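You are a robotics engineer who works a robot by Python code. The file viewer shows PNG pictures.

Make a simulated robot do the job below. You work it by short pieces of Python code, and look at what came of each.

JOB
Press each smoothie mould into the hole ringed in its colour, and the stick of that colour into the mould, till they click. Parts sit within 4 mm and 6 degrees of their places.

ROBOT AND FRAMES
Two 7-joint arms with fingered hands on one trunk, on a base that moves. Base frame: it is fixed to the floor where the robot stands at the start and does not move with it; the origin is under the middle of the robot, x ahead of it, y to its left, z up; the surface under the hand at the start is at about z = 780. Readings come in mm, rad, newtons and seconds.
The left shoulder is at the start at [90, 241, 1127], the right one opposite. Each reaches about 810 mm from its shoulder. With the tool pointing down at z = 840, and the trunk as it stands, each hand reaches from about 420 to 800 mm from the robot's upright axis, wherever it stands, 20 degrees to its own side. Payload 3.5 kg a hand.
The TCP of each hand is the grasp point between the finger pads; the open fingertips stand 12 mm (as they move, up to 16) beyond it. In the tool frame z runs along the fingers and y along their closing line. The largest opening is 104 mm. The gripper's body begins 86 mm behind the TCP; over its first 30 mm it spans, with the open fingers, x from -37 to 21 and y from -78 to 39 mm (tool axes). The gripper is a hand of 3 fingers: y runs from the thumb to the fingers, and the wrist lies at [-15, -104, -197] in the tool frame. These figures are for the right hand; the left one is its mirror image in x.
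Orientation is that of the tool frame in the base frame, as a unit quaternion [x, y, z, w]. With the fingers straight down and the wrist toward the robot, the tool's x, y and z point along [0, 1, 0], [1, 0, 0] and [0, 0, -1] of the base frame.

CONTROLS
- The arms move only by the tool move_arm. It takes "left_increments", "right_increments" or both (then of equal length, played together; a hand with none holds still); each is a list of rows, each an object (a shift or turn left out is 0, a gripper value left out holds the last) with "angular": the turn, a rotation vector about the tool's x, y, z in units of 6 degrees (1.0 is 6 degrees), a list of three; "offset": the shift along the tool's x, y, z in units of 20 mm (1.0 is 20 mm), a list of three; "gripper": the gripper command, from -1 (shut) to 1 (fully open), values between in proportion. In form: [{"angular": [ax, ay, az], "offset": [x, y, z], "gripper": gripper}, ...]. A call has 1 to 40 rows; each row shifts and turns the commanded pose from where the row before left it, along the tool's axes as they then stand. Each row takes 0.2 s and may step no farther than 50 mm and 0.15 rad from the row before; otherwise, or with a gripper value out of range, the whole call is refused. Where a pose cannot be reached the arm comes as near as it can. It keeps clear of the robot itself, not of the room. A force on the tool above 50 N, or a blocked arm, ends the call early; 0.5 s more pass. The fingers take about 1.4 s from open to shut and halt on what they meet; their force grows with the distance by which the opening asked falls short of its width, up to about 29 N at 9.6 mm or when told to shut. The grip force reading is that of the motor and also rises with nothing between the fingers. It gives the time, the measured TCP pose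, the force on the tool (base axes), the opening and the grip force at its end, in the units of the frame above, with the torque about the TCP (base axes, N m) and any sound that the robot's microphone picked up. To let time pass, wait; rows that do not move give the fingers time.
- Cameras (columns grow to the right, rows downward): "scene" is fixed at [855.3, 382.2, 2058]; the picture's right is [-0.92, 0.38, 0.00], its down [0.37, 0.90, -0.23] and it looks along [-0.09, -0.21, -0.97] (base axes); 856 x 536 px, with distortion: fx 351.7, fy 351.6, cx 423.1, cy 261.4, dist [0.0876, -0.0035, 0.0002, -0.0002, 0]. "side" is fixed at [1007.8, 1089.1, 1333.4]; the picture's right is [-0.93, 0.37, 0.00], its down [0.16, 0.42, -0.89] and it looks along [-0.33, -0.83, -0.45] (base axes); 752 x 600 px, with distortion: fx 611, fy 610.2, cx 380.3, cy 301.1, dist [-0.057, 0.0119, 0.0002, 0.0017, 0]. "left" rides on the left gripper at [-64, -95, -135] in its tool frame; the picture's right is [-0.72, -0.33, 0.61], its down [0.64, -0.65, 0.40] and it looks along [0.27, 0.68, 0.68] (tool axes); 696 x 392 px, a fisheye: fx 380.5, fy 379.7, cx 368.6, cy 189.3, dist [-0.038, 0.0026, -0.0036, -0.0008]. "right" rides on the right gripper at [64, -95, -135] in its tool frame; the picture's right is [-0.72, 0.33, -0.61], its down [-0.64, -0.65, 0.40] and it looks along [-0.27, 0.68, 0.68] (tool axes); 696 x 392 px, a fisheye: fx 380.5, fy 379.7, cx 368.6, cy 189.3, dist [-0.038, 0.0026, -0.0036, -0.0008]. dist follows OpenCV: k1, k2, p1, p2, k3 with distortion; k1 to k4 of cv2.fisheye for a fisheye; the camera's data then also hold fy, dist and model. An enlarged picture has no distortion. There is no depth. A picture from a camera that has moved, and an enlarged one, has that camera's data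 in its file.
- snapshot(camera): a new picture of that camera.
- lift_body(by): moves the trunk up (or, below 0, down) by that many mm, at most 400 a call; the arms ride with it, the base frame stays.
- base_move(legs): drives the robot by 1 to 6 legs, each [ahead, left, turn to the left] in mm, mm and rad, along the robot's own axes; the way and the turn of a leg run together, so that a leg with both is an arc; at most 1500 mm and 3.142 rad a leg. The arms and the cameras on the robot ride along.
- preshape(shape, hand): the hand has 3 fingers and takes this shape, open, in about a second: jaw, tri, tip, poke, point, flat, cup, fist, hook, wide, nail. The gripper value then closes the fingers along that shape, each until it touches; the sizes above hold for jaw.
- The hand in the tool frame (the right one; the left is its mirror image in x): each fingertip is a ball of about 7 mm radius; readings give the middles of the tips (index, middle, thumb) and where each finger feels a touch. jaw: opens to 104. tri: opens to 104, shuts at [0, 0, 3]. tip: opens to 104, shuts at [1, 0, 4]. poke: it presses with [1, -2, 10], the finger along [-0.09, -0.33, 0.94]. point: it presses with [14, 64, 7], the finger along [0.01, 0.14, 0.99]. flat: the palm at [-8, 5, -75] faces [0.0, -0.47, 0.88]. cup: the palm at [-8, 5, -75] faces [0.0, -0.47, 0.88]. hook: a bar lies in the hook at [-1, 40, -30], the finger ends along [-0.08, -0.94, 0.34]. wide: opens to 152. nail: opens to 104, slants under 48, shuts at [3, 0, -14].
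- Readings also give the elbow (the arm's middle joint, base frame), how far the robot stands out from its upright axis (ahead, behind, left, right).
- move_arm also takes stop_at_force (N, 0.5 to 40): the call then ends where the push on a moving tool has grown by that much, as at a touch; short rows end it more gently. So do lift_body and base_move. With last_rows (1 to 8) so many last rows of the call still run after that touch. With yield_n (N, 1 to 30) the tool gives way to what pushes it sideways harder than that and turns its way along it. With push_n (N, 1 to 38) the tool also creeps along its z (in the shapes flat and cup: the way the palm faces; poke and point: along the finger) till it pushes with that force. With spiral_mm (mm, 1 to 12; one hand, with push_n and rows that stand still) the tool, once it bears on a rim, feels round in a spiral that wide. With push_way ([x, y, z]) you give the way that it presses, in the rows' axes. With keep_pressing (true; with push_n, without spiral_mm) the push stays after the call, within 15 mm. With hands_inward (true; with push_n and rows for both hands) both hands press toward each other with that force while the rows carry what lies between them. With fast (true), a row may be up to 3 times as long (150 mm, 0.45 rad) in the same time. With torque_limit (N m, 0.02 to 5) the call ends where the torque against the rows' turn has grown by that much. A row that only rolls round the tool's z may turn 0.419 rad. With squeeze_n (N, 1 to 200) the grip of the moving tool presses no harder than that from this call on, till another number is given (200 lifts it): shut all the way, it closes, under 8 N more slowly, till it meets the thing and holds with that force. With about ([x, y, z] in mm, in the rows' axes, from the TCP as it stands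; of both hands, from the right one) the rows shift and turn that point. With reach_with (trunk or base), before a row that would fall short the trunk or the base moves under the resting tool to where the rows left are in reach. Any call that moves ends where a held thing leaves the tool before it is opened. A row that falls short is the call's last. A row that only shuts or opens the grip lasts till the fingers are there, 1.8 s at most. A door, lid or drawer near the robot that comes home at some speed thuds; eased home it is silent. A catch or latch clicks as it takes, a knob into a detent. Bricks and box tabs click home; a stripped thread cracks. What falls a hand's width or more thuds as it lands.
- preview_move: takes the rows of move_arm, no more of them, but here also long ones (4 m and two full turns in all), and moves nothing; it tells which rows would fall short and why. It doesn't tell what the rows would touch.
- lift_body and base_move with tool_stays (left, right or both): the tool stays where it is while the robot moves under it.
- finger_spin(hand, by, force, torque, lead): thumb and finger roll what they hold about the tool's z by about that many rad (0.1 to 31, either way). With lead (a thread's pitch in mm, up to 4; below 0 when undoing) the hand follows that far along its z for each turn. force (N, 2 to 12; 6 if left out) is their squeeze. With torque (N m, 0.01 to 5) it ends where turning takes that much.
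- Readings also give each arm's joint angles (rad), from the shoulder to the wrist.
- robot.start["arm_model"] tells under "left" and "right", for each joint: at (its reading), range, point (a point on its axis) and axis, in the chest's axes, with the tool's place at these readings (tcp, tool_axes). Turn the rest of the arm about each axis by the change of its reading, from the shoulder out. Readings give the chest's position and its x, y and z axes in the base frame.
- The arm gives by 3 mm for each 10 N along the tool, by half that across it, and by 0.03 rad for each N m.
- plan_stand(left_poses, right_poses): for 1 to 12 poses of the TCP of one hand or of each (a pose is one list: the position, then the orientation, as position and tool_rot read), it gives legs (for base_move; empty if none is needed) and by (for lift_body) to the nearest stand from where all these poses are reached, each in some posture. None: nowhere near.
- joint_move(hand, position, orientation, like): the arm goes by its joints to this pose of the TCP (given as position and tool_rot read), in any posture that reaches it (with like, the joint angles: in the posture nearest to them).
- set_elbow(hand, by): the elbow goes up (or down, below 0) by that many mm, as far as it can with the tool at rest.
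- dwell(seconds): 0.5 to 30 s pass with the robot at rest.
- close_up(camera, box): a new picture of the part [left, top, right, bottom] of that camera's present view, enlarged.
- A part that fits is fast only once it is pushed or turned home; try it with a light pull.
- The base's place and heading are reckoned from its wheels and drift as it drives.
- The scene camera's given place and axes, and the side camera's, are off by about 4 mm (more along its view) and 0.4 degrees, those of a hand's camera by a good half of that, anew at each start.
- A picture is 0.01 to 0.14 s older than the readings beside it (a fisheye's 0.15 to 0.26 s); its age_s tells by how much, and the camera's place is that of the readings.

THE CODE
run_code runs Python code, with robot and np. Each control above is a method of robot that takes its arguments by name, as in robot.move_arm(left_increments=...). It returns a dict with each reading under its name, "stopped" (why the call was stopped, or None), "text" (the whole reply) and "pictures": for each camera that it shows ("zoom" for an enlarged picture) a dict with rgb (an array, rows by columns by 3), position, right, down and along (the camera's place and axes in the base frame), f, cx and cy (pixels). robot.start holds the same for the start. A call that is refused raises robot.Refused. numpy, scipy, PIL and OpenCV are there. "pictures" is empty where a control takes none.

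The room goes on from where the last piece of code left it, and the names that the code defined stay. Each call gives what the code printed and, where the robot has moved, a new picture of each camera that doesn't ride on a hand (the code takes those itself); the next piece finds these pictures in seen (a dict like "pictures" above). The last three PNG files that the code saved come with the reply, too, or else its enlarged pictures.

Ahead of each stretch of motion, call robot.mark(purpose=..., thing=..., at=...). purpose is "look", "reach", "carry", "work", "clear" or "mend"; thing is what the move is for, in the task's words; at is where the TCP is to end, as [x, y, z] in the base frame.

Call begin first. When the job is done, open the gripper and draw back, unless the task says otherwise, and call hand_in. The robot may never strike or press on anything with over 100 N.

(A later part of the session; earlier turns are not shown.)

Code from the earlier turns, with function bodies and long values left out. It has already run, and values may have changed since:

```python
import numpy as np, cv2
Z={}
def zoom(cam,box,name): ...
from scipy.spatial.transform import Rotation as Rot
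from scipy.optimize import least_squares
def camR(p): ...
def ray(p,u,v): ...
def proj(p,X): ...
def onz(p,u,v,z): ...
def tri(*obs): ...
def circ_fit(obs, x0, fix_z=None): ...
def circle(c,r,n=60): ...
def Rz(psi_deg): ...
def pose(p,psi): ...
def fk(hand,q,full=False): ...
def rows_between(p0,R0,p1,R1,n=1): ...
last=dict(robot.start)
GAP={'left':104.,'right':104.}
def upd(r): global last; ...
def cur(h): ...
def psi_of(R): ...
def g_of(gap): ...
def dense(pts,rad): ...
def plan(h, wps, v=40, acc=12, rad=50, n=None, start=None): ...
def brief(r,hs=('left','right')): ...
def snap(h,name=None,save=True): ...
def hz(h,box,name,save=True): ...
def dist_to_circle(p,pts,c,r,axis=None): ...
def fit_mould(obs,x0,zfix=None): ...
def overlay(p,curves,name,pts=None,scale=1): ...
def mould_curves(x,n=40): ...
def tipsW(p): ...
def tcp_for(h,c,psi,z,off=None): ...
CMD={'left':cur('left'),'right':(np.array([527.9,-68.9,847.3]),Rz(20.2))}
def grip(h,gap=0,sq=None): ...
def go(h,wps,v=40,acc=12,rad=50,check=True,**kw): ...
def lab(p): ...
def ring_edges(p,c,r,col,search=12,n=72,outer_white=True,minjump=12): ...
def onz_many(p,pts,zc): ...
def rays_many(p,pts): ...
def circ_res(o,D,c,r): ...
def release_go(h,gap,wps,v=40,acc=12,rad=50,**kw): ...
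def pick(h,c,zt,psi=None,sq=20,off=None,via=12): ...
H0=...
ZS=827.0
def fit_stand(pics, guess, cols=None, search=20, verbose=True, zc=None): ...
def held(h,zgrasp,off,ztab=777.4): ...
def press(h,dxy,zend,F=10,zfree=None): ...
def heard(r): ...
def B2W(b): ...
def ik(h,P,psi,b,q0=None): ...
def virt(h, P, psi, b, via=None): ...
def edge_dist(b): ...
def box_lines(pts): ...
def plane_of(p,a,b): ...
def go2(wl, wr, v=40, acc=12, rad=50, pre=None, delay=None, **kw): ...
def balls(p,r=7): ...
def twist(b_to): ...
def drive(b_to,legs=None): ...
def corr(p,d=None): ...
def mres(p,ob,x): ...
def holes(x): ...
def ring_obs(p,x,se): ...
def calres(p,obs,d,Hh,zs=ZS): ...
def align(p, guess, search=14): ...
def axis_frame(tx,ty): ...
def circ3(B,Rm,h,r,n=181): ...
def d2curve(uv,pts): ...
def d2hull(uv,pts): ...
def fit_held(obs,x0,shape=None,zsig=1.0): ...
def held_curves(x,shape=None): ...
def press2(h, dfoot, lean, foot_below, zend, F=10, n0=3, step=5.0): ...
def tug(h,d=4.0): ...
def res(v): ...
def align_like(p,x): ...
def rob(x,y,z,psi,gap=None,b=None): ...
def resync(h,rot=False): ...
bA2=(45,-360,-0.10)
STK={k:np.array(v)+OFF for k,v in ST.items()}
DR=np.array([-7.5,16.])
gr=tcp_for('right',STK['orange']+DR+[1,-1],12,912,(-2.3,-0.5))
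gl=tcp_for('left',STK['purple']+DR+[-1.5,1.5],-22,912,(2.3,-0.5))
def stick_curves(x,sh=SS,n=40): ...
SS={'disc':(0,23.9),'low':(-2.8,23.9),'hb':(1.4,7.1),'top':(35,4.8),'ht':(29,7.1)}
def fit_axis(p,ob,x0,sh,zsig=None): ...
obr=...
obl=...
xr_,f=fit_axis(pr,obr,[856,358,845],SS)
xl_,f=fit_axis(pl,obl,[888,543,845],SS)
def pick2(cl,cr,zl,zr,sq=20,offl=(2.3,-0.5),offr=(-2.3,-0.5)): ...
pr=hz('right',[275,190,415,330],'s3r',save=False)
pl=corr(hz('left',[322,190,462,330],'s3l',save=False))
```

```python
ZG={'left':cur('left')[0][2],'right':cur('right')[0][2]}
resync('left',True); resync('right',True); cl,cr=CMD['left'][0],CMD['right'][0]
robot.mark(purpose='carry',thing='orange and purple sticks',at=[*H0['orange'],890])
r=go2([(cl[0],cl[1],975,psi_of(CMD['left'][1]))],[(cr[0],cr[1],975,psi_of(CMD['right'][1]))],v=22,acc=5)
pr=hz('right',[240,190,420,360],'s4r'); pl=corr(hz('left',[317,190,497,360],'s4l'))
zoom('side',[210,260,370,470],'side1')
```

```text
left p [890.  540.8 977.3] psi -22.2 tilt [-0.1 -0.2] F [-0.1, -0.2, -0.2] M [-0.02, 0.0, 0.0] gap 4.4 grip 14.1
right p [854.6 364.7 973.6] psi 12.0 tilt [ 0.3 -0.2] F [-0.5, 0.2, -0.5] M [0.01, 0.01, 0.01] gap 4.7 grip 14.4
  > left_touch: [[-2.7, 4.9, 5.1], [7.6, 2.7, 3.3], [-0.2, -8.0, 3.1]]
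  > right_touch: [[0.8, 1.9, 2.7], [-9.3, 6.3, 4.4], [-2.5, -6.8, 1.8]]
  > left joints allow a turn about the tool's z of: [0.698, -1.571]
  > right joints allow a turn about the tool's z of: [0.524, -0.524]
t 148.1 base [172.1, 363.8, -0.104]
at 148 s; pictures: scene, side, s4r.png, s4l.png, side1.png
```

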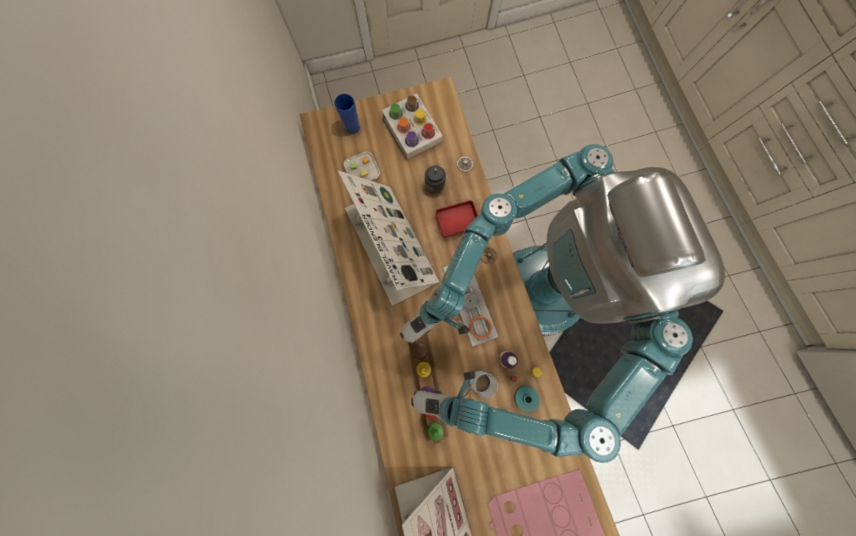

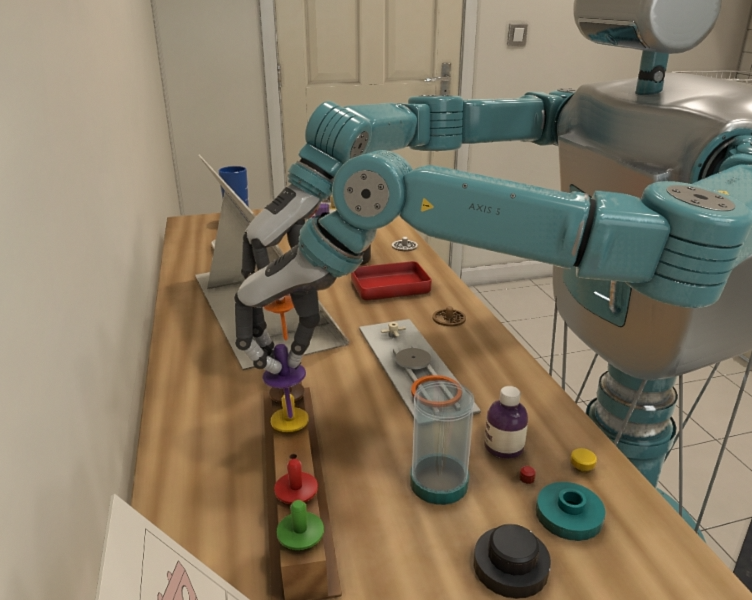

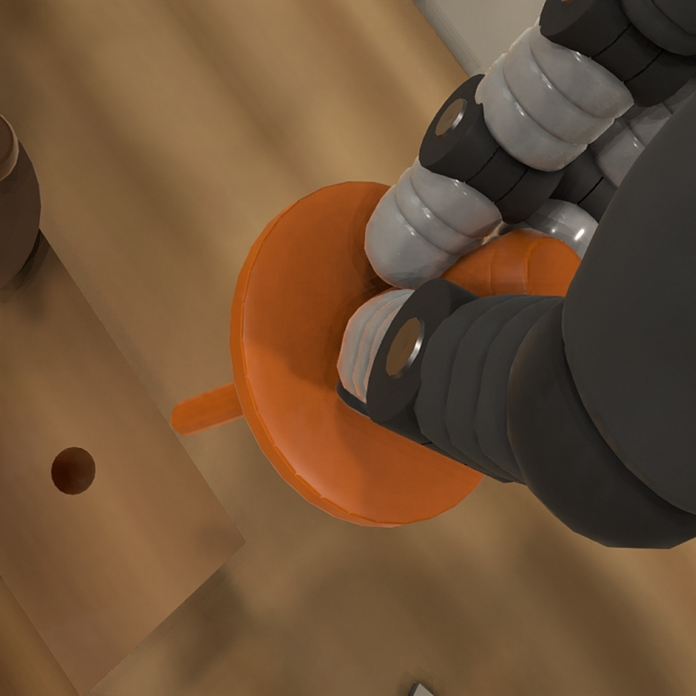

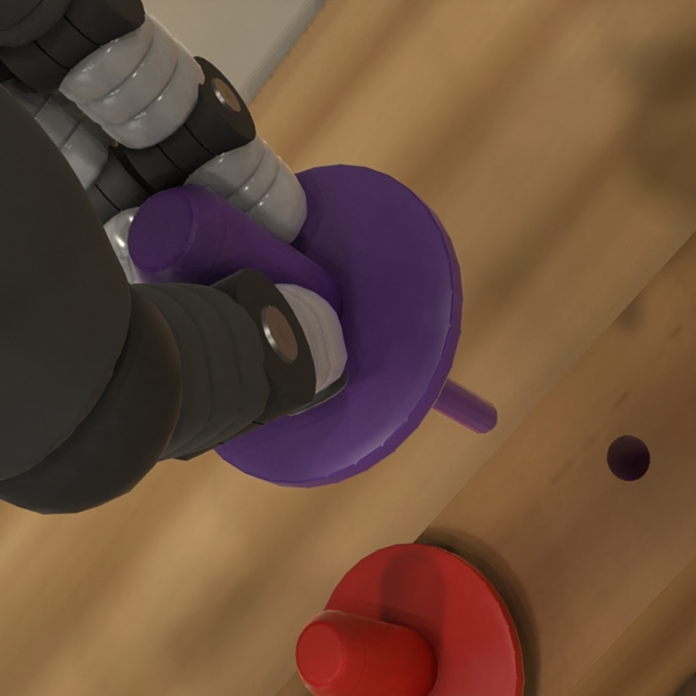

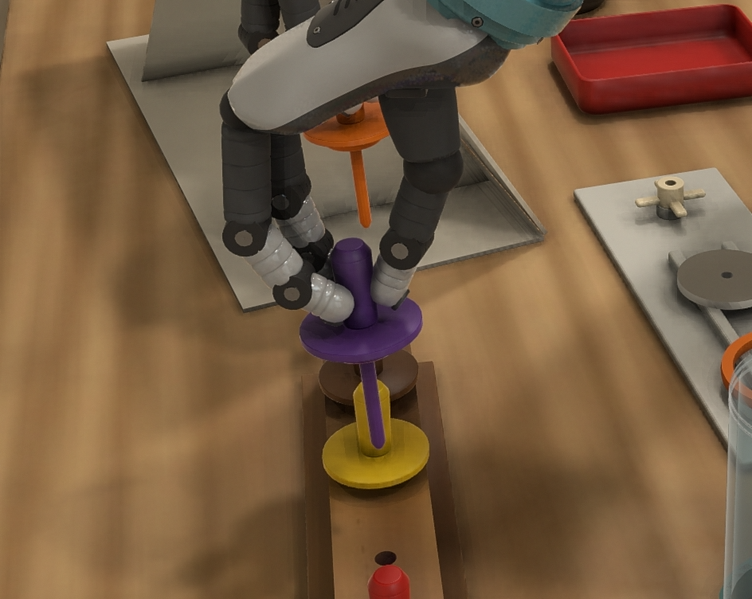

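```python
LROD=60.
def stick_res(p,d,B,lean,L=None):
    L=LROD if L is None else L; Rm=axis_frame(*lean); sc_=np.linalg.norm(B-p['position'])/p['f']; out=[]
    for kk,pts in d.items():
        if kk=='tip': e=list((proj(p,B-Rm[:,2]*L)[0]-np.array(pts))*1.5)
        elif kk=='topc': e=list((proj(p,B+Rm[:,2]*35.3)[0]-np.array(pts))*1.5)
        elif kk=='rod':
            a,b=proj(p,[B-Rm[:,2]*10,B-Rm[:,2]*L]); t=(b-a)/np.linalg.norm(b-a); e=[t[0]*(q[1]-a[1])-t[1]*(q[0]-a[0]) for q in pts]
        else: e=d2curve(proj(p,circ3(B,Rm,*SS[kk])),pts)
        out+=[v*sc_/0.3 for v in e]
    return out
def stick_draw(B,lean,L=None):
    L=LROD if L is None else L; Rm=axis_frame(*lean)
    return [circ3(B,Rm,*SS[kk],41) for kk in ('disc','top','hb')]+[np.linspace(B,B-Rm[:,2]*L,13)]
def lsq(res,x0,**kw):
    x0=np.array(x0,float); s=least_squares(lambda y:res(x0+y-100),np.full(len(x0),100.),diff_step=1e-3,**kw); return x0+s.x-100,np.round(s.fun*0.3,1)
ol={'disc':[(343,164),(305,171),(400,184),(435,230),(452,300),(435,375),(385,440),(310,480),(250,471),(218,452)],'low':[(464,300),(445,385),(310,488),(390,452)],'tip':(481,417),'topc':(161,231),'rod':[(443,396)]}
orr={'disc':[(350,181),(385,185),(295,205),(256,260),(243,330),(258,400),(305,470),(380,521),(440,510),(478,478)],'low':[(230,335),(247,415),(380,528),(300,487)],'tip':(187,419),'rod':[(238,400)]}
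osd={'disc':[(300,330),(312,313),(405,300),(422,318),(400,343),(355,355),(315,347)],'low':[(355,362)],'tip':(377,440),'topc':(349,246),'rod':[(367,365)]}
ps=Z['side1']; B0=pl['tcp']+pl['R']@np.array([1,-2,20.])
def res(v): return np.array(stick_res(pl,ol,v[:3],v[3:5],v[5])+stick_res(ps,osd,v[6:9],v[3:5],v[5]))
v,f=lsq(res,[*B0,0,0,60,*(B0+[3,-22,0])]); print(v,'in tool',pl['R'].T@(v[:3]-pl['tcp'])); print(f)
overlay(pl,stick_draw(v[:3],v[3:5],v[5]),'o1'); overlay(ps,stick_draw(v[6:9],v[3:5],v[5]),'o2'); LROD=v[5]
B0=pr['tcp']+pr['R']@np.array([-3,-2,21.])
w,f=lsq(lambda v:np.array(stick_res(pr,orr,v[:3],v[3:5])),[*B0,0,0]); print(w,'in tool',pr['R'].T@(w[:3]-pr['tcp'])); print(f)
overlay(pr,stick_draw(w[:3],w[3:5]),'o3')
HELD={'left':(pl['R'].T@(v[:3]-pl['tcp']),pl['R'].T@axis_frame(*v[3:5])[:,2]),'right':(pr['R'].T@(w[:3]-pr['tcp']),pr['R'].T@axis_frame(*w[3:5])[:,2])}
print({h:(a,np.degrees(b[:2])) for h,(a,b) in HELD.items()})
```

```text
[889.3 545.  955.4   2.2  -3.3  56.4 896.6 507.7 948.1] in tool [ 3.7 -2.2 21.8]
[ 0.3  0.1  0.  -0.5 -0.1 -0.  -0.4 -0.1 -0.4 -0.1  0.3  0.3  0.3 -0.1 -0.2 -0.2  0.  -0.2  0.2  0.3 -0.2 -0.6  0.7  0.3 -0.1 -1.   0.3  0.2  0.1
  0.4  0.  -0.1]
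[853.4 359.3 953.2   2.5  -2.6] in tool [-5.  -2.4 20.5]
[ 0.1 -0.1 -0.1 -0.1  0.1 -0.2 -0.8  0.3 -0.2 -0.4  0.4  0.3  0.7 -0.1 -0.1  0.1 -0. ]
{'left': (array([ 3.7, -2.2, 21.8]), array([-2.5,  3.3])), 'right': (array([-5. , -2.4, 20.5]), array([-3.3,  2.2]))}
at 148 s; pictures: o1.png, o2.png, o3.png
```

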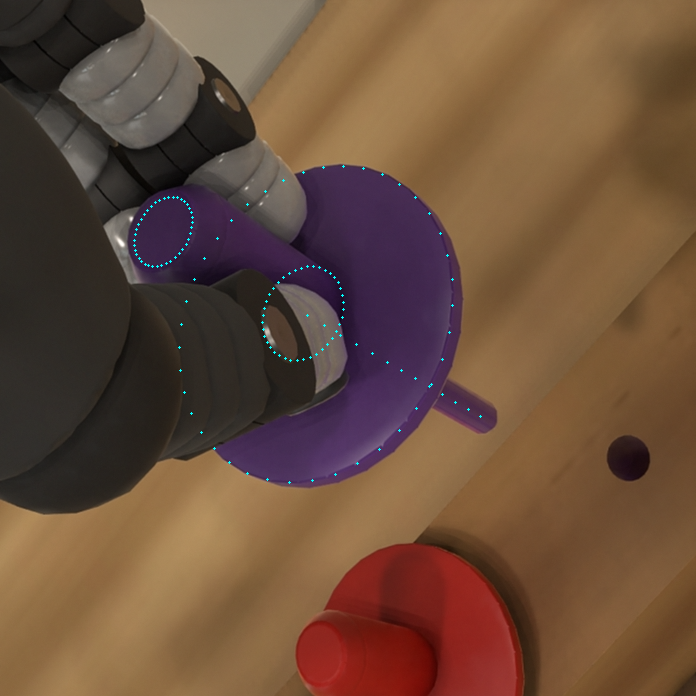

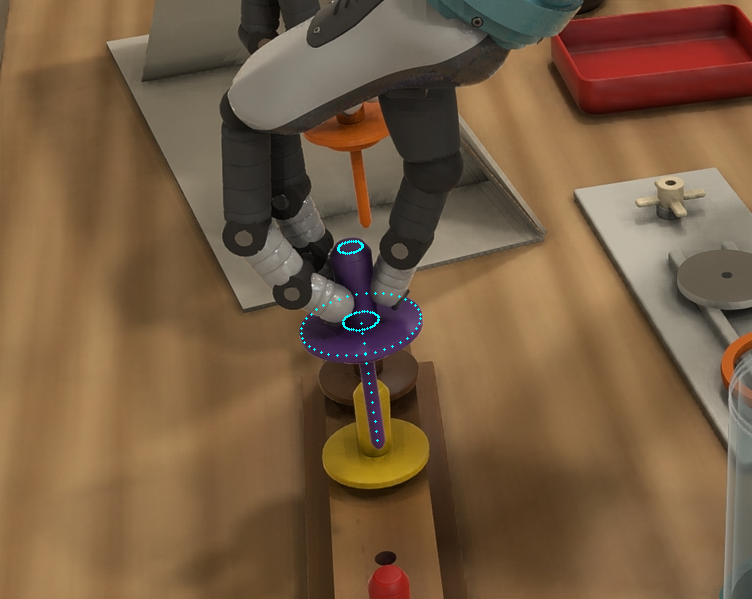

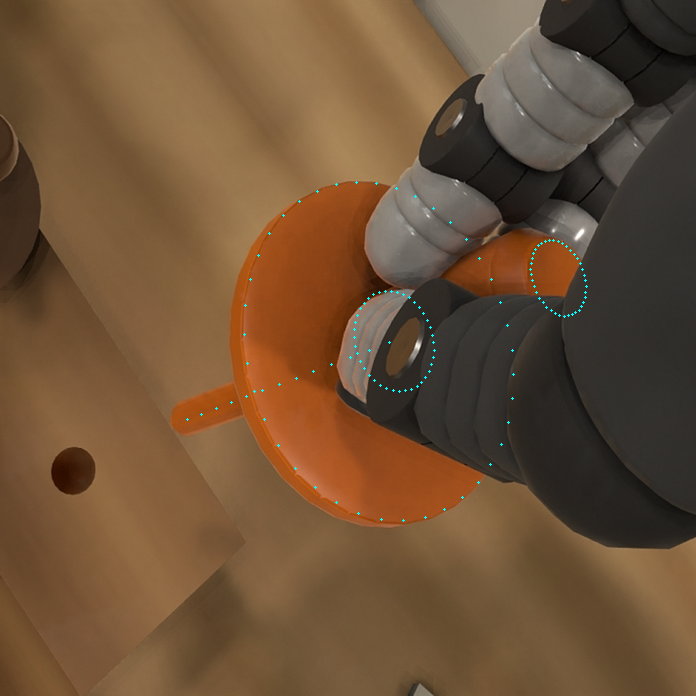

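```python
resync('left',True); resync('right',True)
robot.mark(purpose='carry',thing='orange and purple sticks',at=[*H0['orange'],890])
r=go2([(800,530,1025,-22),rob(500,210,1025,-18)],[(720,350,1025,12),rob(500,-190,1025,18)],rad=70,v={'left':30,'right':42},acc=11)
r=drive(bA2)
pl=corr(snap('left','c1l',save=False)); pr=snap('right','c1r',save=False)
cv=[circle((*v,ZS),27.8,30) for v in H0.values()]
overlay(pl,cv,'o1',scale=2); overlay(pr,cv,'o2',scale=2)
```

```text
left p [ 692.1  520.1 1022.5] psi -23.7 tilt [-0.3  0.2] F [-0.2, 0.1, 0.3] M [-0.02, 0.05, -0.02] gap 0.6 grip 13.5
right p [ 647.2  122.9 1025.5] psi 12.0 tilt [-0.1 -0.2] F [-0.5, 0.8, 0.0] M [-0.02, 0.0, -0.01] gap 1.7 grip 13.8
  > left_touch: [[-6.5, 8.5, 5.5], [7.3, 4.9, 3.9], [0.9, -2.7, 1.8]]
  > right_touch: [-, [-12.8, 6.2, 4.8], [-4.0, -7.0, 1.7]]
  > left joints allow a turn about the tool's z of: [3.316, -2.618]
  > right joints allow a turn about the tool's z of: [2.618, -3.316]
t 151.2 base [172.1, 363.8, -0.104]
left p [ 557.9 -207.6 1023.1] psi -23.0 tilt [-0.2  0.1] F [-0.2, -0.2, -0.8] M [0.0, 0.01, 0.0] gap 0.5 grip 13.6
right p [ 519.4 -606.2 1026. ] psi 12.7 tilt [-0.1 -0.3] F [-1.1, 0.4, 0.6] M [0.02, 0.03, -0.01] gap 2.0 grip 13.6
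  > left_touch: [[-5.4, 7.5, 5.3], [7.1, 4.8, 3.2], [0.9, -3.2, 2.4]]
  > right_touch: [-, [-9.6, 5.5, 5.1], [-1.5, -7.0, 1.6]]
t 155.5 base [41.4, -375.2, -0.096]
at 156 s; pictures: scene, side, o1.png, o2.png
```

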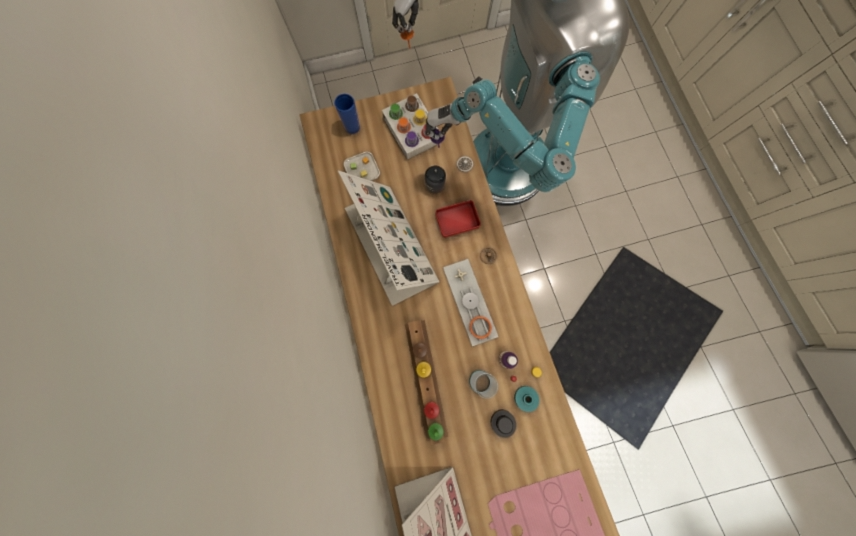

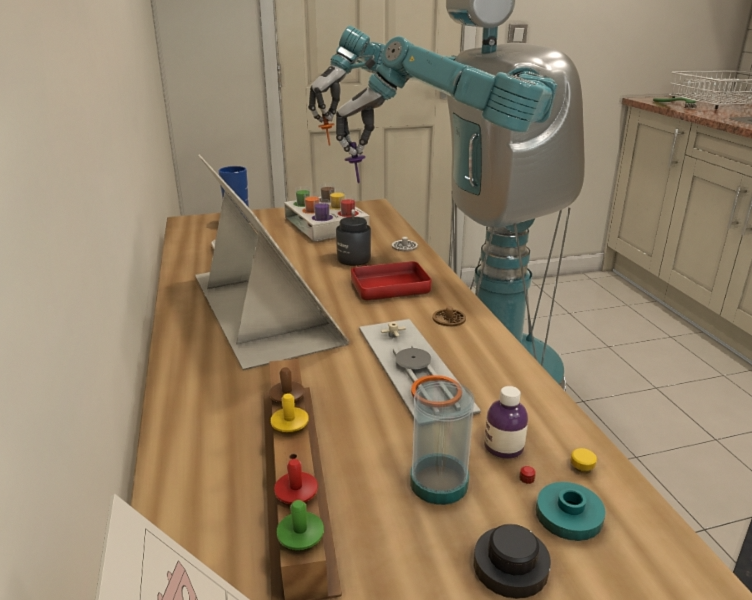

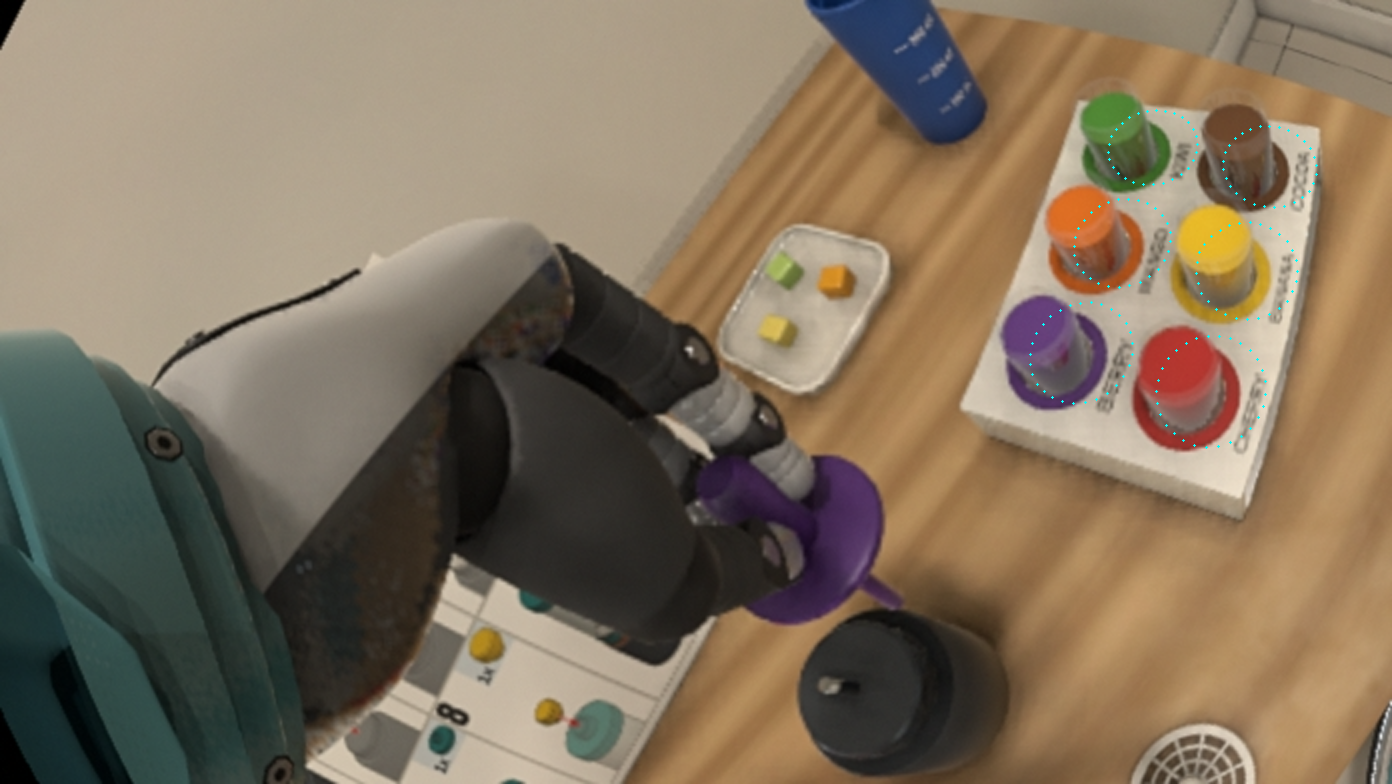

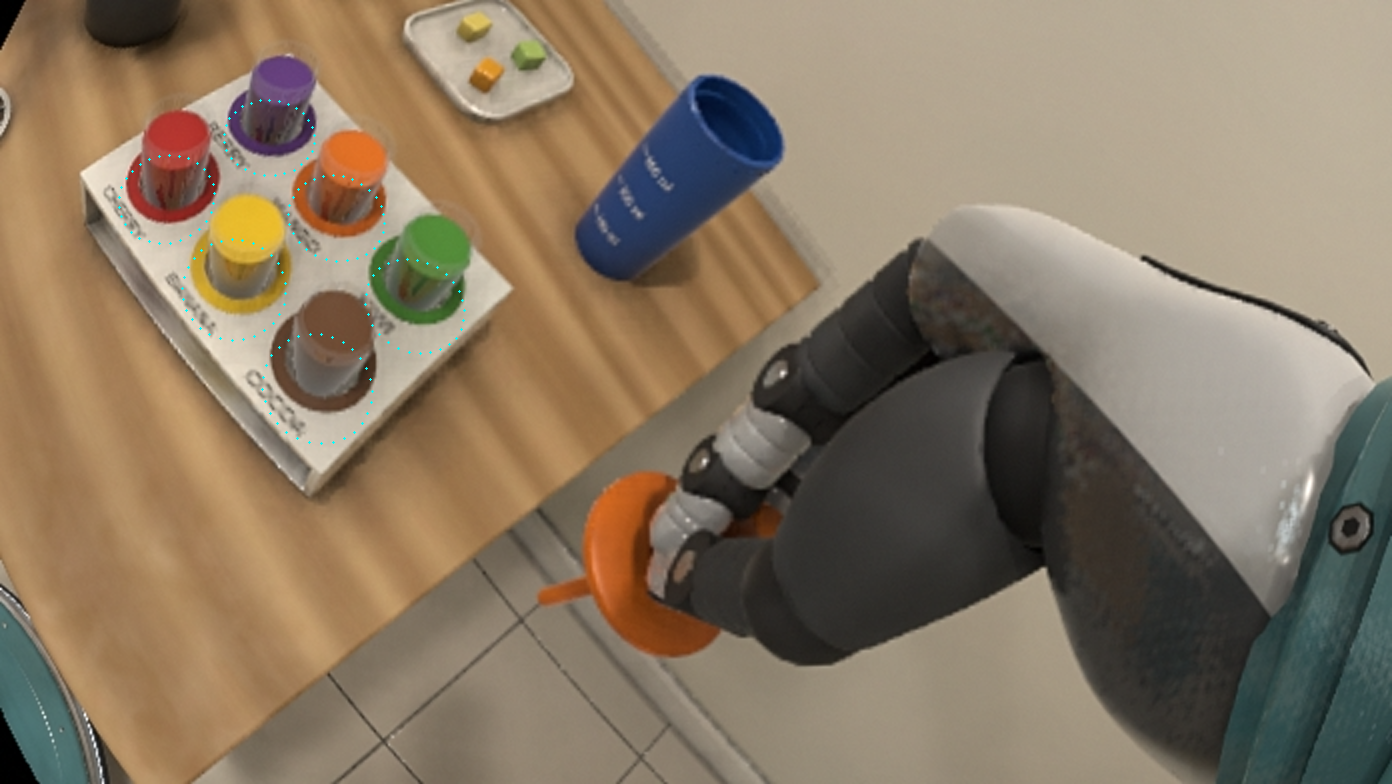

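```python
print(last['left_fingertips'],last['right_fingertips'])
xl,HL=fit_stand([pl],(18,8,0.02),search=8,zc=10); xr,HR=fit_stand([pr],(14,12,0.02),search=8,zc=10)
pr=hz('right',[240,190,420,360],'s5r'); pl=corr(hz('left',[317,190,497,360],'s5l'))
zoom('side',[300,95,390,190],'side1')
```

```text
[[-8.8, 11.0, 5.0], [10.6, 3.9, 4.0], [2.4, -7.3, 1.6]] [[4.6, -5.6, -0.2], [-10.8, 9.7, 5.2], [0.0, -10.7, 2.7]]
stand fit [13.291, 7.352, 0.026, 825.035] {'brown': 37, 'yellow': 54, 'red': 60, 'orange': 56, 'purple': 57, 'green': 48} med res 0.23
stand fit [10.878, 11.775, 0.027, 824.833] {'brown': 56, 'yellow': 53, 'red': 56, 'orange': 55, 'purple': 49, 'green': 55} med res 0.2
at 156 s; pictures: s5r.png, s5l.png, side1.png
```

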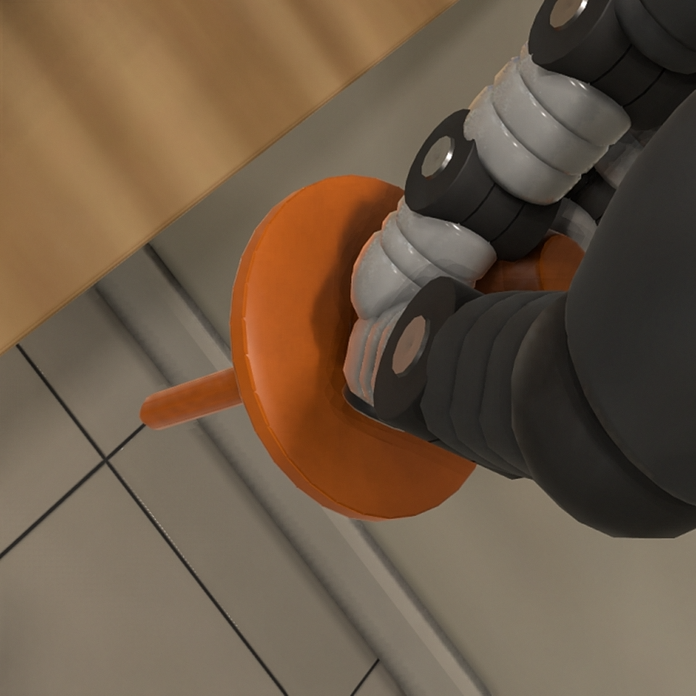

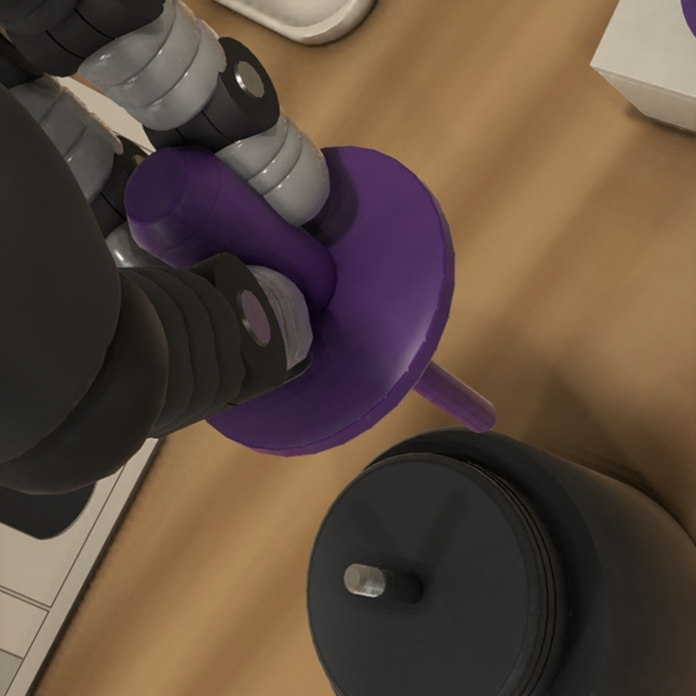

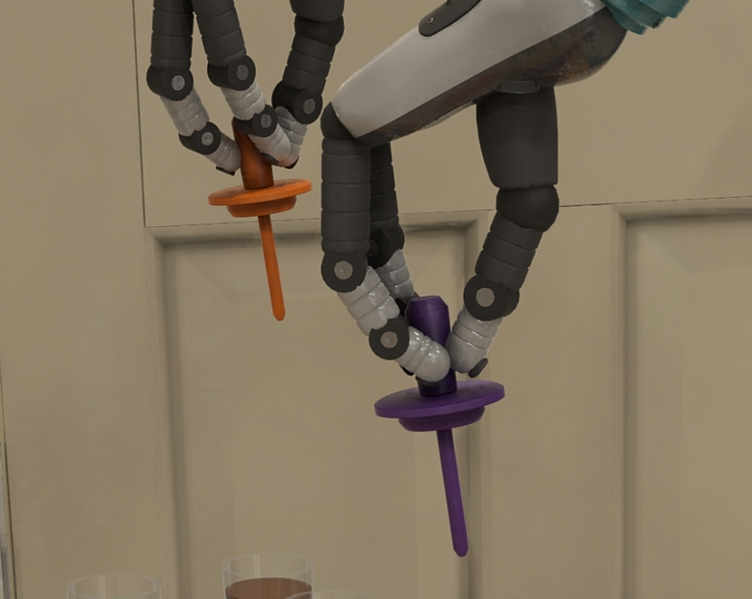

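```python
ps=Z['side1']
def fit_stick(ph,oh,ps=None,osd=None,sideoff=(-10,-20,0)):
    B0=ph['tcp']+ph['R']@np.array([0,-2,21.])
    if ps is None:
        v,f=lsq(lambda v:np.array(stick_res(ph,oh,v[:3],v[3:5])),[*B0,0,0],loss='soft_l1')
    else:
        def res(v): return np.array(stick_res(ph,oh,v[:3],v[3:5])+stick_res(ps,osd,v[5:8],v[3:5])+list((v[5:8]-v[:3]-np.array(sideoff))/15))
        v,f=lsq(res,[*B0,0,0,*(B0+sideoff)],loss='soft_l1')
    HELD[ph['hand']]=(ph['R'].T@(v[:3]-ph['tcp']),ph['R'].T@axis_frame(*v[3:5])[:,2])
    print(ph['hand'],'disc',v[:3],'lean',v[3:5],'in tool',HELD[ph['hand']][0],np.degrees(HELD[ph['hand']][1][:2]),'max res',np.abs(f).max(),'mean',np.abs(f).mean().round(2)); return v
orr={'disc':[(345,175),(385,182),(295,195),(258,245),(244,320),(260,395),(305,467),(375,515),(435,506),(474,468)],'low':[(231,320),(245,400),(375,521),(300,484)],'tip':(156,412),'rod':[(237,386)]}
osr={'tip':(279,314),'rod':[(264,218),(272,268)],'low':[(208,203),(312,190),(262,201)],'disc':[(208,197),(311,184)]}
vr=fit_stick(pr,orr); vr=fit_stick(pr,orr,ps,osr)
ol={'disc':[(345,146),(390,155),(425,190),(443,255),(428,330),(385,395),(325,440),(270,448),(225,433),(207,418)],'low':[(455,260),(438,345),(390,410),(290,456)],'tip':(480,415),'topc':(158,185),'rod':[(424,376)]}
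osl={'tip':(460,548),'rod':[(444,432),(452,490)],'topc':(425,299),'disc':[(375,406),(504,388),(440,406)],'low':[(441,414)]}
vl=fit_stick(pl,ol); vl=fit_stick(pl,ol,ps,osl)
overlay(pr,stick_draw(vr[:3],vr[3:5]),'o1'); overlay(pl,stick_draw(vl[:3],vl[3:5]),'o2'); overlay(ps,stick_draw(vr[5:8],vr[3:5])+stick_draw(vl[5:8],vl[3:5]),'o3')
```

```text
right disc [ 518.7 -608.3 1005.1] lean [ 6.  -6.1] in tool [-1.8 -1.  20.9] [-7.5  4.3] max res 0.6 mean 0.14
right disc [ 518.7 -608.3 1005.1] lean [ 5.7 -6. ] in tool [-1.7 -1.1 20.9] [-7.3  4. ] max res 0.8 mean 0.18
left disc [ 562.1 -206.2 1003. ] lean [ 5.4 -6.4] in tool [ 2.9  3.4 20.1] [-3.7  7.2] max res 0.3 mean 0.12
left disc [ 562.  -206.2 1003.1] lean [ 5.2 -6.4] in tool [ 2.9  3.3 19.9] [-3.8  7.1] max res 0.4 mean 0.12
at 156 s; pictures: o1.png, o2.png, o3.png
```

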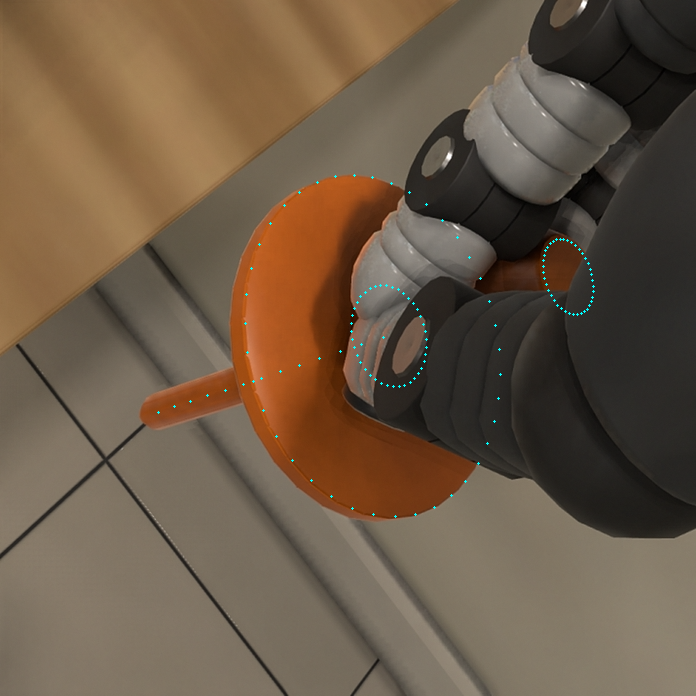

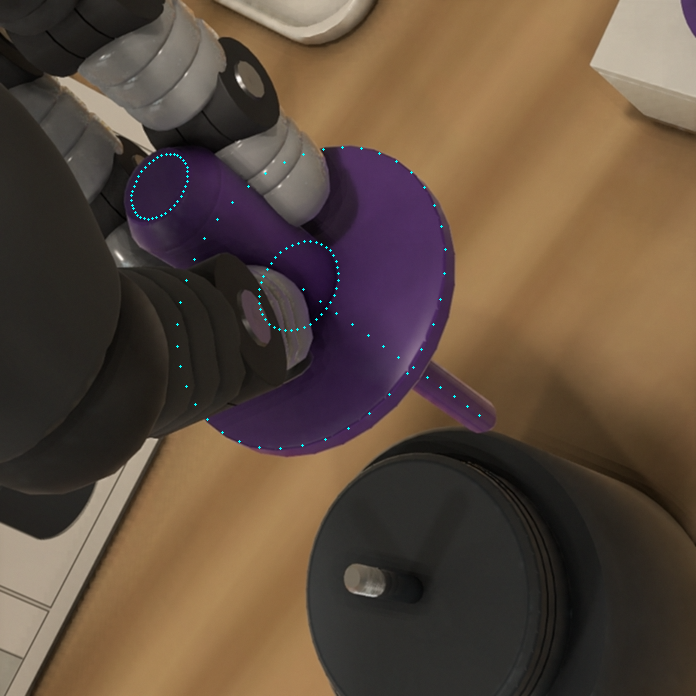

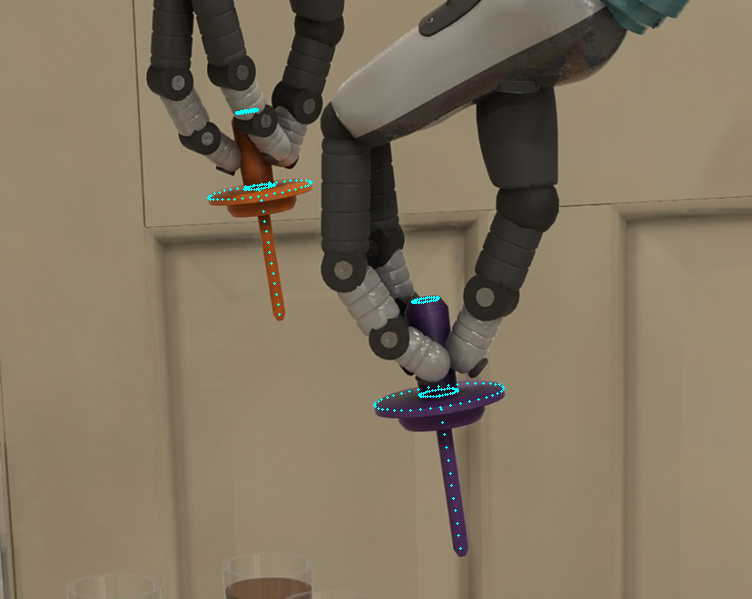

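```python
def plan(h,wps,v=40,acc=12,rad=50,n=None,start=None):
    # wps: (x,y,z,psi,gap or None); TILT[h]: rotvec (tool axes) that the path ends with
    p0,R0=start if start is not None else cur(h)
    ps0=psi_of(R0); gp=GAP[h]; pts=[[*p0,ps0,gp]]
    for w in wps:
        gp=gp if (len(w)<5 or w[4] is None) else w[4]; pts.append([*w[:4],gp])
    D=dense(pts,rad)
    d=np.diff(D,axis=0); ds=np.maximum(np.linalg.norm(d[:,:3],axis=1),np.abs(d[:,3])*v/7.0)+1e-9
    s=np.r_[0,np.cumsum(ds)]; L=s[-1]
    def prof(n):
        k_=np.arange(n)+.5; return np.minimum(np.minimum(k_,n-k_)*acc,v)
    if n is None:
        n=1
        while prof(n).sum()<L: n+=1
    w=prof(n); sk=np.cumsum(w)/w.sum()*L
    Q=np.array([np.interp(sk,s,D[:,j]) for j in range(5)]).T
    t0=Rot.from_matrix(Rz(ps0).T@R0).as_rotvec(); t1=TILT[h]; a,b=TSPAN[h]
    rows=[];p=p0.copy();R=R0.copy()
    for i,q in enumerate(Q):
        u=np.clip((sk[i]/L-a)/(b-a),0,1)
        Rn=Rz(q[3])@Rot.from_rotvec(t0*(1-u)+t1*u).as_matrix()
        row={'offset':[float(x) for x in R.T@(q[:3]-p)/20],'angular':[float(x) for x in np.degrees(Rot.from_matrix(R.T@Rn).as_rotvec())/6]}
        if abs(pts[-1][4]-GAP[h])>1e-6 or abs(q[4]-GAP[h])>1e-6: row['gripper']=g_of(q[4])
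        rows.append(row); p=q[:3].copy(); R=Rn
    REND[h]=R
    return rows,Q
TILT={'left':np.zeros(3),'right':np.zeros(3)}; TSPAN={'left':(0,1),'right':(0,1)}; REND={}
def fixcmd(*hs):
    for h in hs:
        CMD[h]=(CMD[h][0],REND[h]); TILT[h]=np.zeros(3); TSPAN[h]=(0,1)
def stick_target(h,c,zdisc,psi):
    off,ax=HELD[h]; up=np.array([0,0,-1.]); k_=np.cross(ax,up); t=k_/np.linalg.norm(k_)*np.arcsin(np.linalg.norm(k_))
    TILT[h]=t; TSPAN[h]=(0,0.6); R=Rz(psi)@Rot.from_rotvec(t).as_matrix(); assert (R@ax)[2]>0.9999
    P=np.array([c[0],c[1],zdisc])-R@off; return (float(P[0]),float(P[1]),float(P[2]),psi)
def stick_now(h):
    p,R=cur(h); off,ax=HELD[h]; a=R@ax; return p+R@off,np.degrees(a[:2])
g=stick_target('right',HR['orange']+np.array([0.5,-2]),895,22)
robot.mark(purpose='carry',thing='orange stick',at=[g[0],g[1],890])
resync('right',True)
r=go('right',[(g[0],g[1],1000,22),g],rad=40,v=28,acc=7); fixcmd('right')
p=hz('right',[150,120,440,390],'t4z',save=False)
xs,Hh=fit_stand([p],xr[:3]); B,ln=stick_now('right'); print(Hh['orange'],B,ln)
pr=hz('right',[240,190,420,360],'s6r',save=False)
overlay(pr,stick_draw(B,ln)+[circle((*Hh['orange'],xs[3]),27.8),circle((*Hh['orange'],xs[3]+41.5),20.4)],'o1')
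zoom('side',[275,155,365,240],'side1')
```

```text
right p [ 621.4 -388.1  913.8] psi 22.1 tilt [ 6.4 -5.2] F [0.2, 1.6, 1.0] M [0.01, -0.03, 0.02] gap 2.4 grip 13.9
  > left_touch: [[-7.4, 7.1, 3.3], [7.3, 5.7, 2.7], [3.9, -0.3, 2.2]]
  > right_touch: [-, [-8.8, 5.9, 4.1], [-1.2, -7.9, 2.2]]
  > right joints allow a turn about the tool's z of: [1.571, -1.571]
t 159.2 base [41.3, -375.4, -0.096]
stand fit [8.371, 7.433, 0.027, 826.271] {'yellow': 19, 'red': 15, 'orange': 52, 'purple': 51, 'green': 52} med res 0.05
[ 619.8 -395.5] [ 623.4 -392.   893.3] [ 0.  -0.1]
at 159 s; pictures: scene, side, o1.png, side1.png
```

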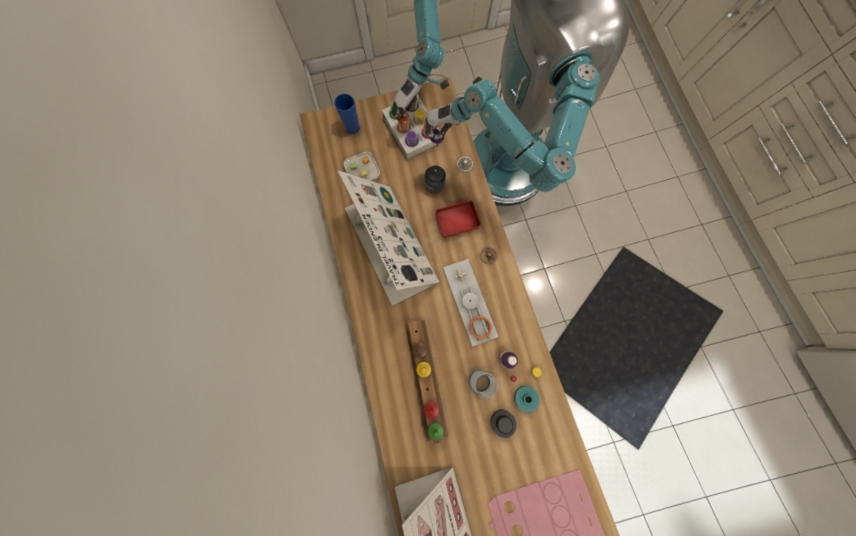

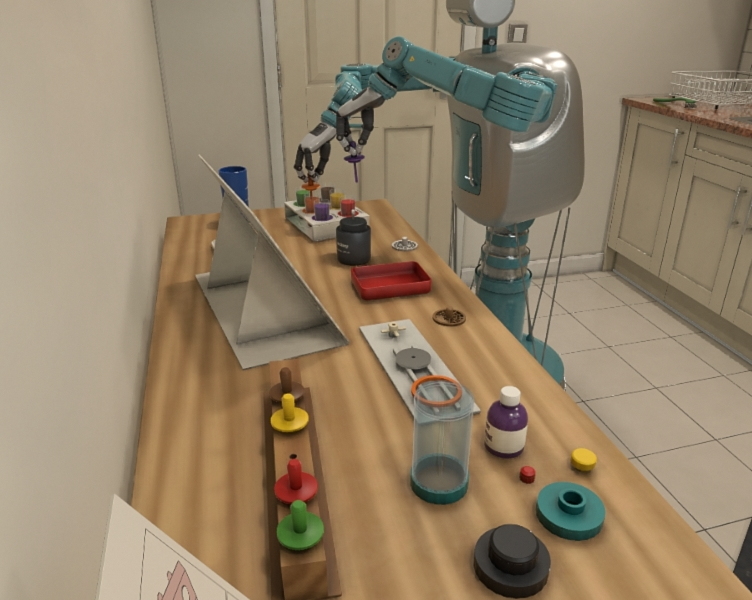

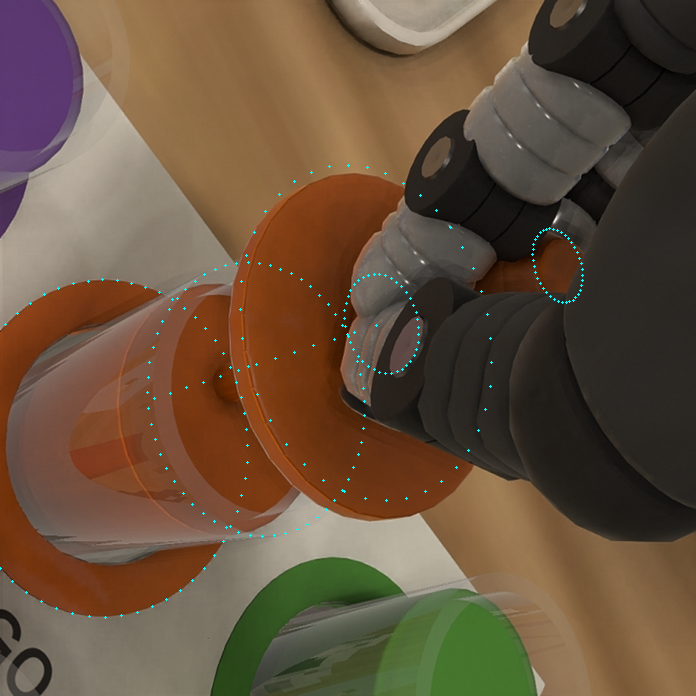

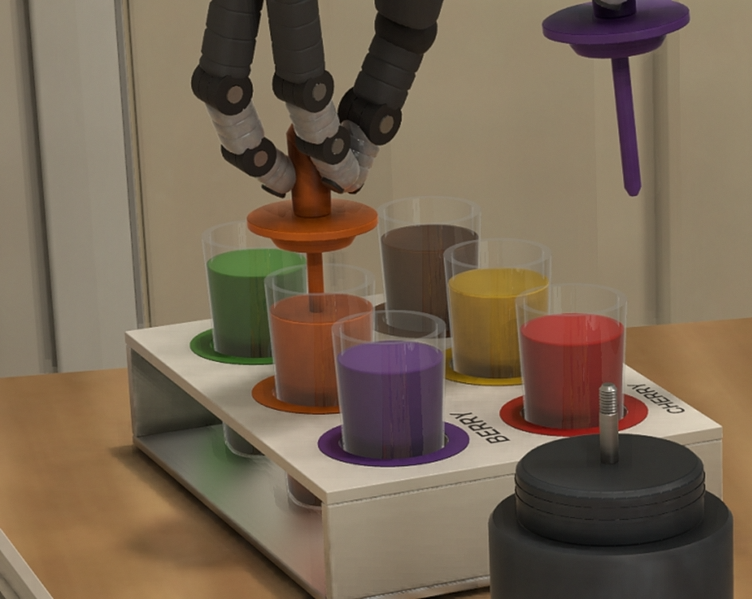

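```python
def fit_stick_stand(ph,xh,oh,ps,osd,col,guess_side=(-3,-11,0)):
    qh=align_like(ph,xh); qs,xa=align(ps,guess_side)
    B,ln=stick_now(ph['hand']); B0=np.array([*H0[col],B[2]+ZS-xh[3]])
    v,f=lsq(lambda v:np.array(stick_res(qh,oh,v[:3],v[3:5])+stick_res(qs,osd,v[:3],v[3:5])),[*B0,0,0],loss='soft_l1')
    print('side align',xa,'| disc off the axis',v[:2]-H0[col],'z',v[2].round(1),'lean',v[3:5],'res max',np.abs(f).max(),'mean',np.abs(f).mean().round(2))
    ex=[circle((*H0[col],ZS+40.5),20.4)]
    overlay(qh,stick_draw(v[:3],v[3:5])+ex,'o1'); overlay(qs,stick_draw(v[:3],v[3:5])+ex,'o2'); return v
oh={'disc':[(345,173),(385,180),(295,193),(256,245),(242,320),(258,395),(303,467),(375,515),(435,505),(471,467)],'low':[(229,320),(243,400),(375,520),(298,484)]}
osd={'rod':[(315,256),(317,290)],'low':[(247,224),(378,219),(313,240)],'disc':[(247,218),(378,214),(313,234),(275,202),(350,201)]}
v=fit_stick_stand(pr,xs,oh,Z['side1'],osd,'orange')
```

```text
side align [ -4.2 -13.7  -0.  823.9] | disc off the axis [1.8 2.2] z 895.6 lean [ 0.5 -0.2] res max 0.7 mean 0.21
at 159 s; pictures: o1.png, o2.png
```

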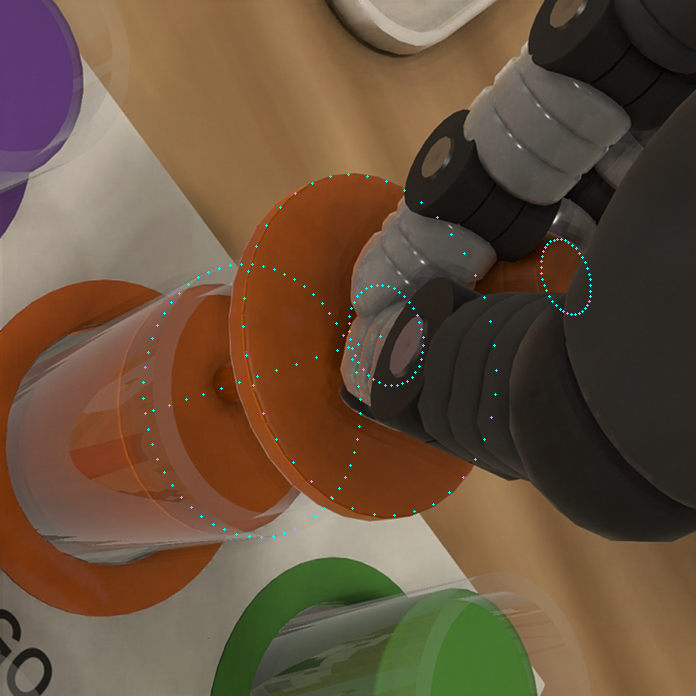

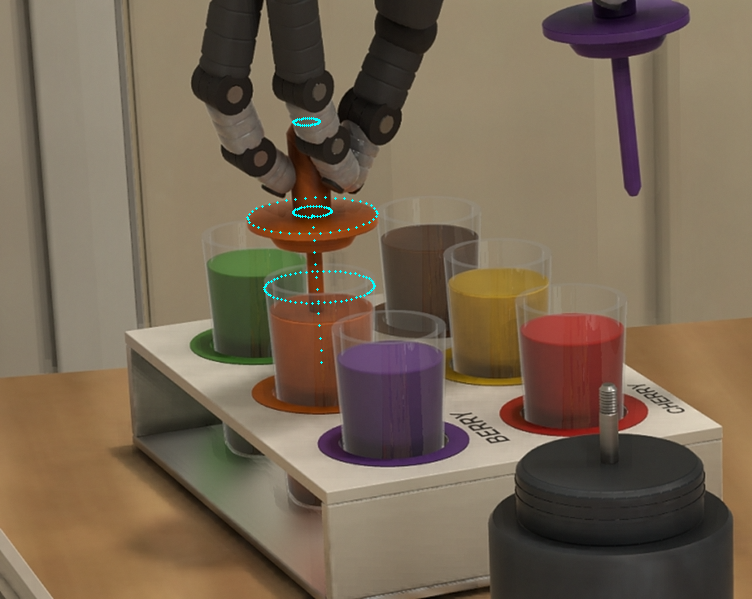

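```python
robot.mark(purpose='work',thing='orange stick into the orange (mango) mould',at=[619.6,-390.3,891])
r=press2('right',(-1.8,-2.2),(0.3,-0.1),27,883,F=10,step=3.)
if heard(r): r=tug('right',3.5)
zoom('side',[275,160,365,245],'side1'); hz('right',[240,190,420,360],'s7r')
```

```text
STOPPED: stopped in row 12 (right hand): the force on the tool changed by as much as was asked; the commanded pose now lies on the row's line, as far along as the tool got
right p [ 620.5 -389.3  892.5] psi 22.4 tilt [ 7.3 -5.3] F [1.0, 0.9, 1.8] M [-0.04, 0.04, -0.01] gap 1.3 grip 19.4
  > left_touch: [[-6.7, 4.9, 2.3], [7.2, 4.9, 2.8], [4.0, -1.7, 0.7]]
  > right_touch: [-, [-10.8, 4.1, 4.2], [-0.6, -7.0, 1.5]]
  > right joints allow a turn about the tool's z of: [1.571, -1.745]
  > heard: snap, pop
  > stopped in row 12 (right hand): the force on the tool changed by as much as was asked; the commanded pose now lies on the row's line, as far along as the tool got
t 162.4 base [41.3, -375.4, -0.096]
right p [ 619.6 -390.5  895.5] psi 22.2 tilt [ 6.8 -5.1] F [-0.7, 0.5, 0.2] M [0.04, 0.04, -0.03] gap 0.0 grip 12.5
  > left_mean force: [-0.13, -0.12, -0.04]
  > left_touch: [[-7.1, 5.3, 2.2], [6.6, 5.6, 3.0], [3.4, -2.2, 1.0]]
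  > right_mean force: [0.26, 0.27, -0.03]
  > right_touch: [-, [-10.2, 4.7, 5.7], [-1.3, -7.0, 3.4]]
  > right joints allow a turn about the tool's z of: [1.571, -1.745]
t 164.1 base [41.3, -375.4, -0.096]
rose 3.0
at 164 s; pictures: scene, side, side1.png, s7r.png
```

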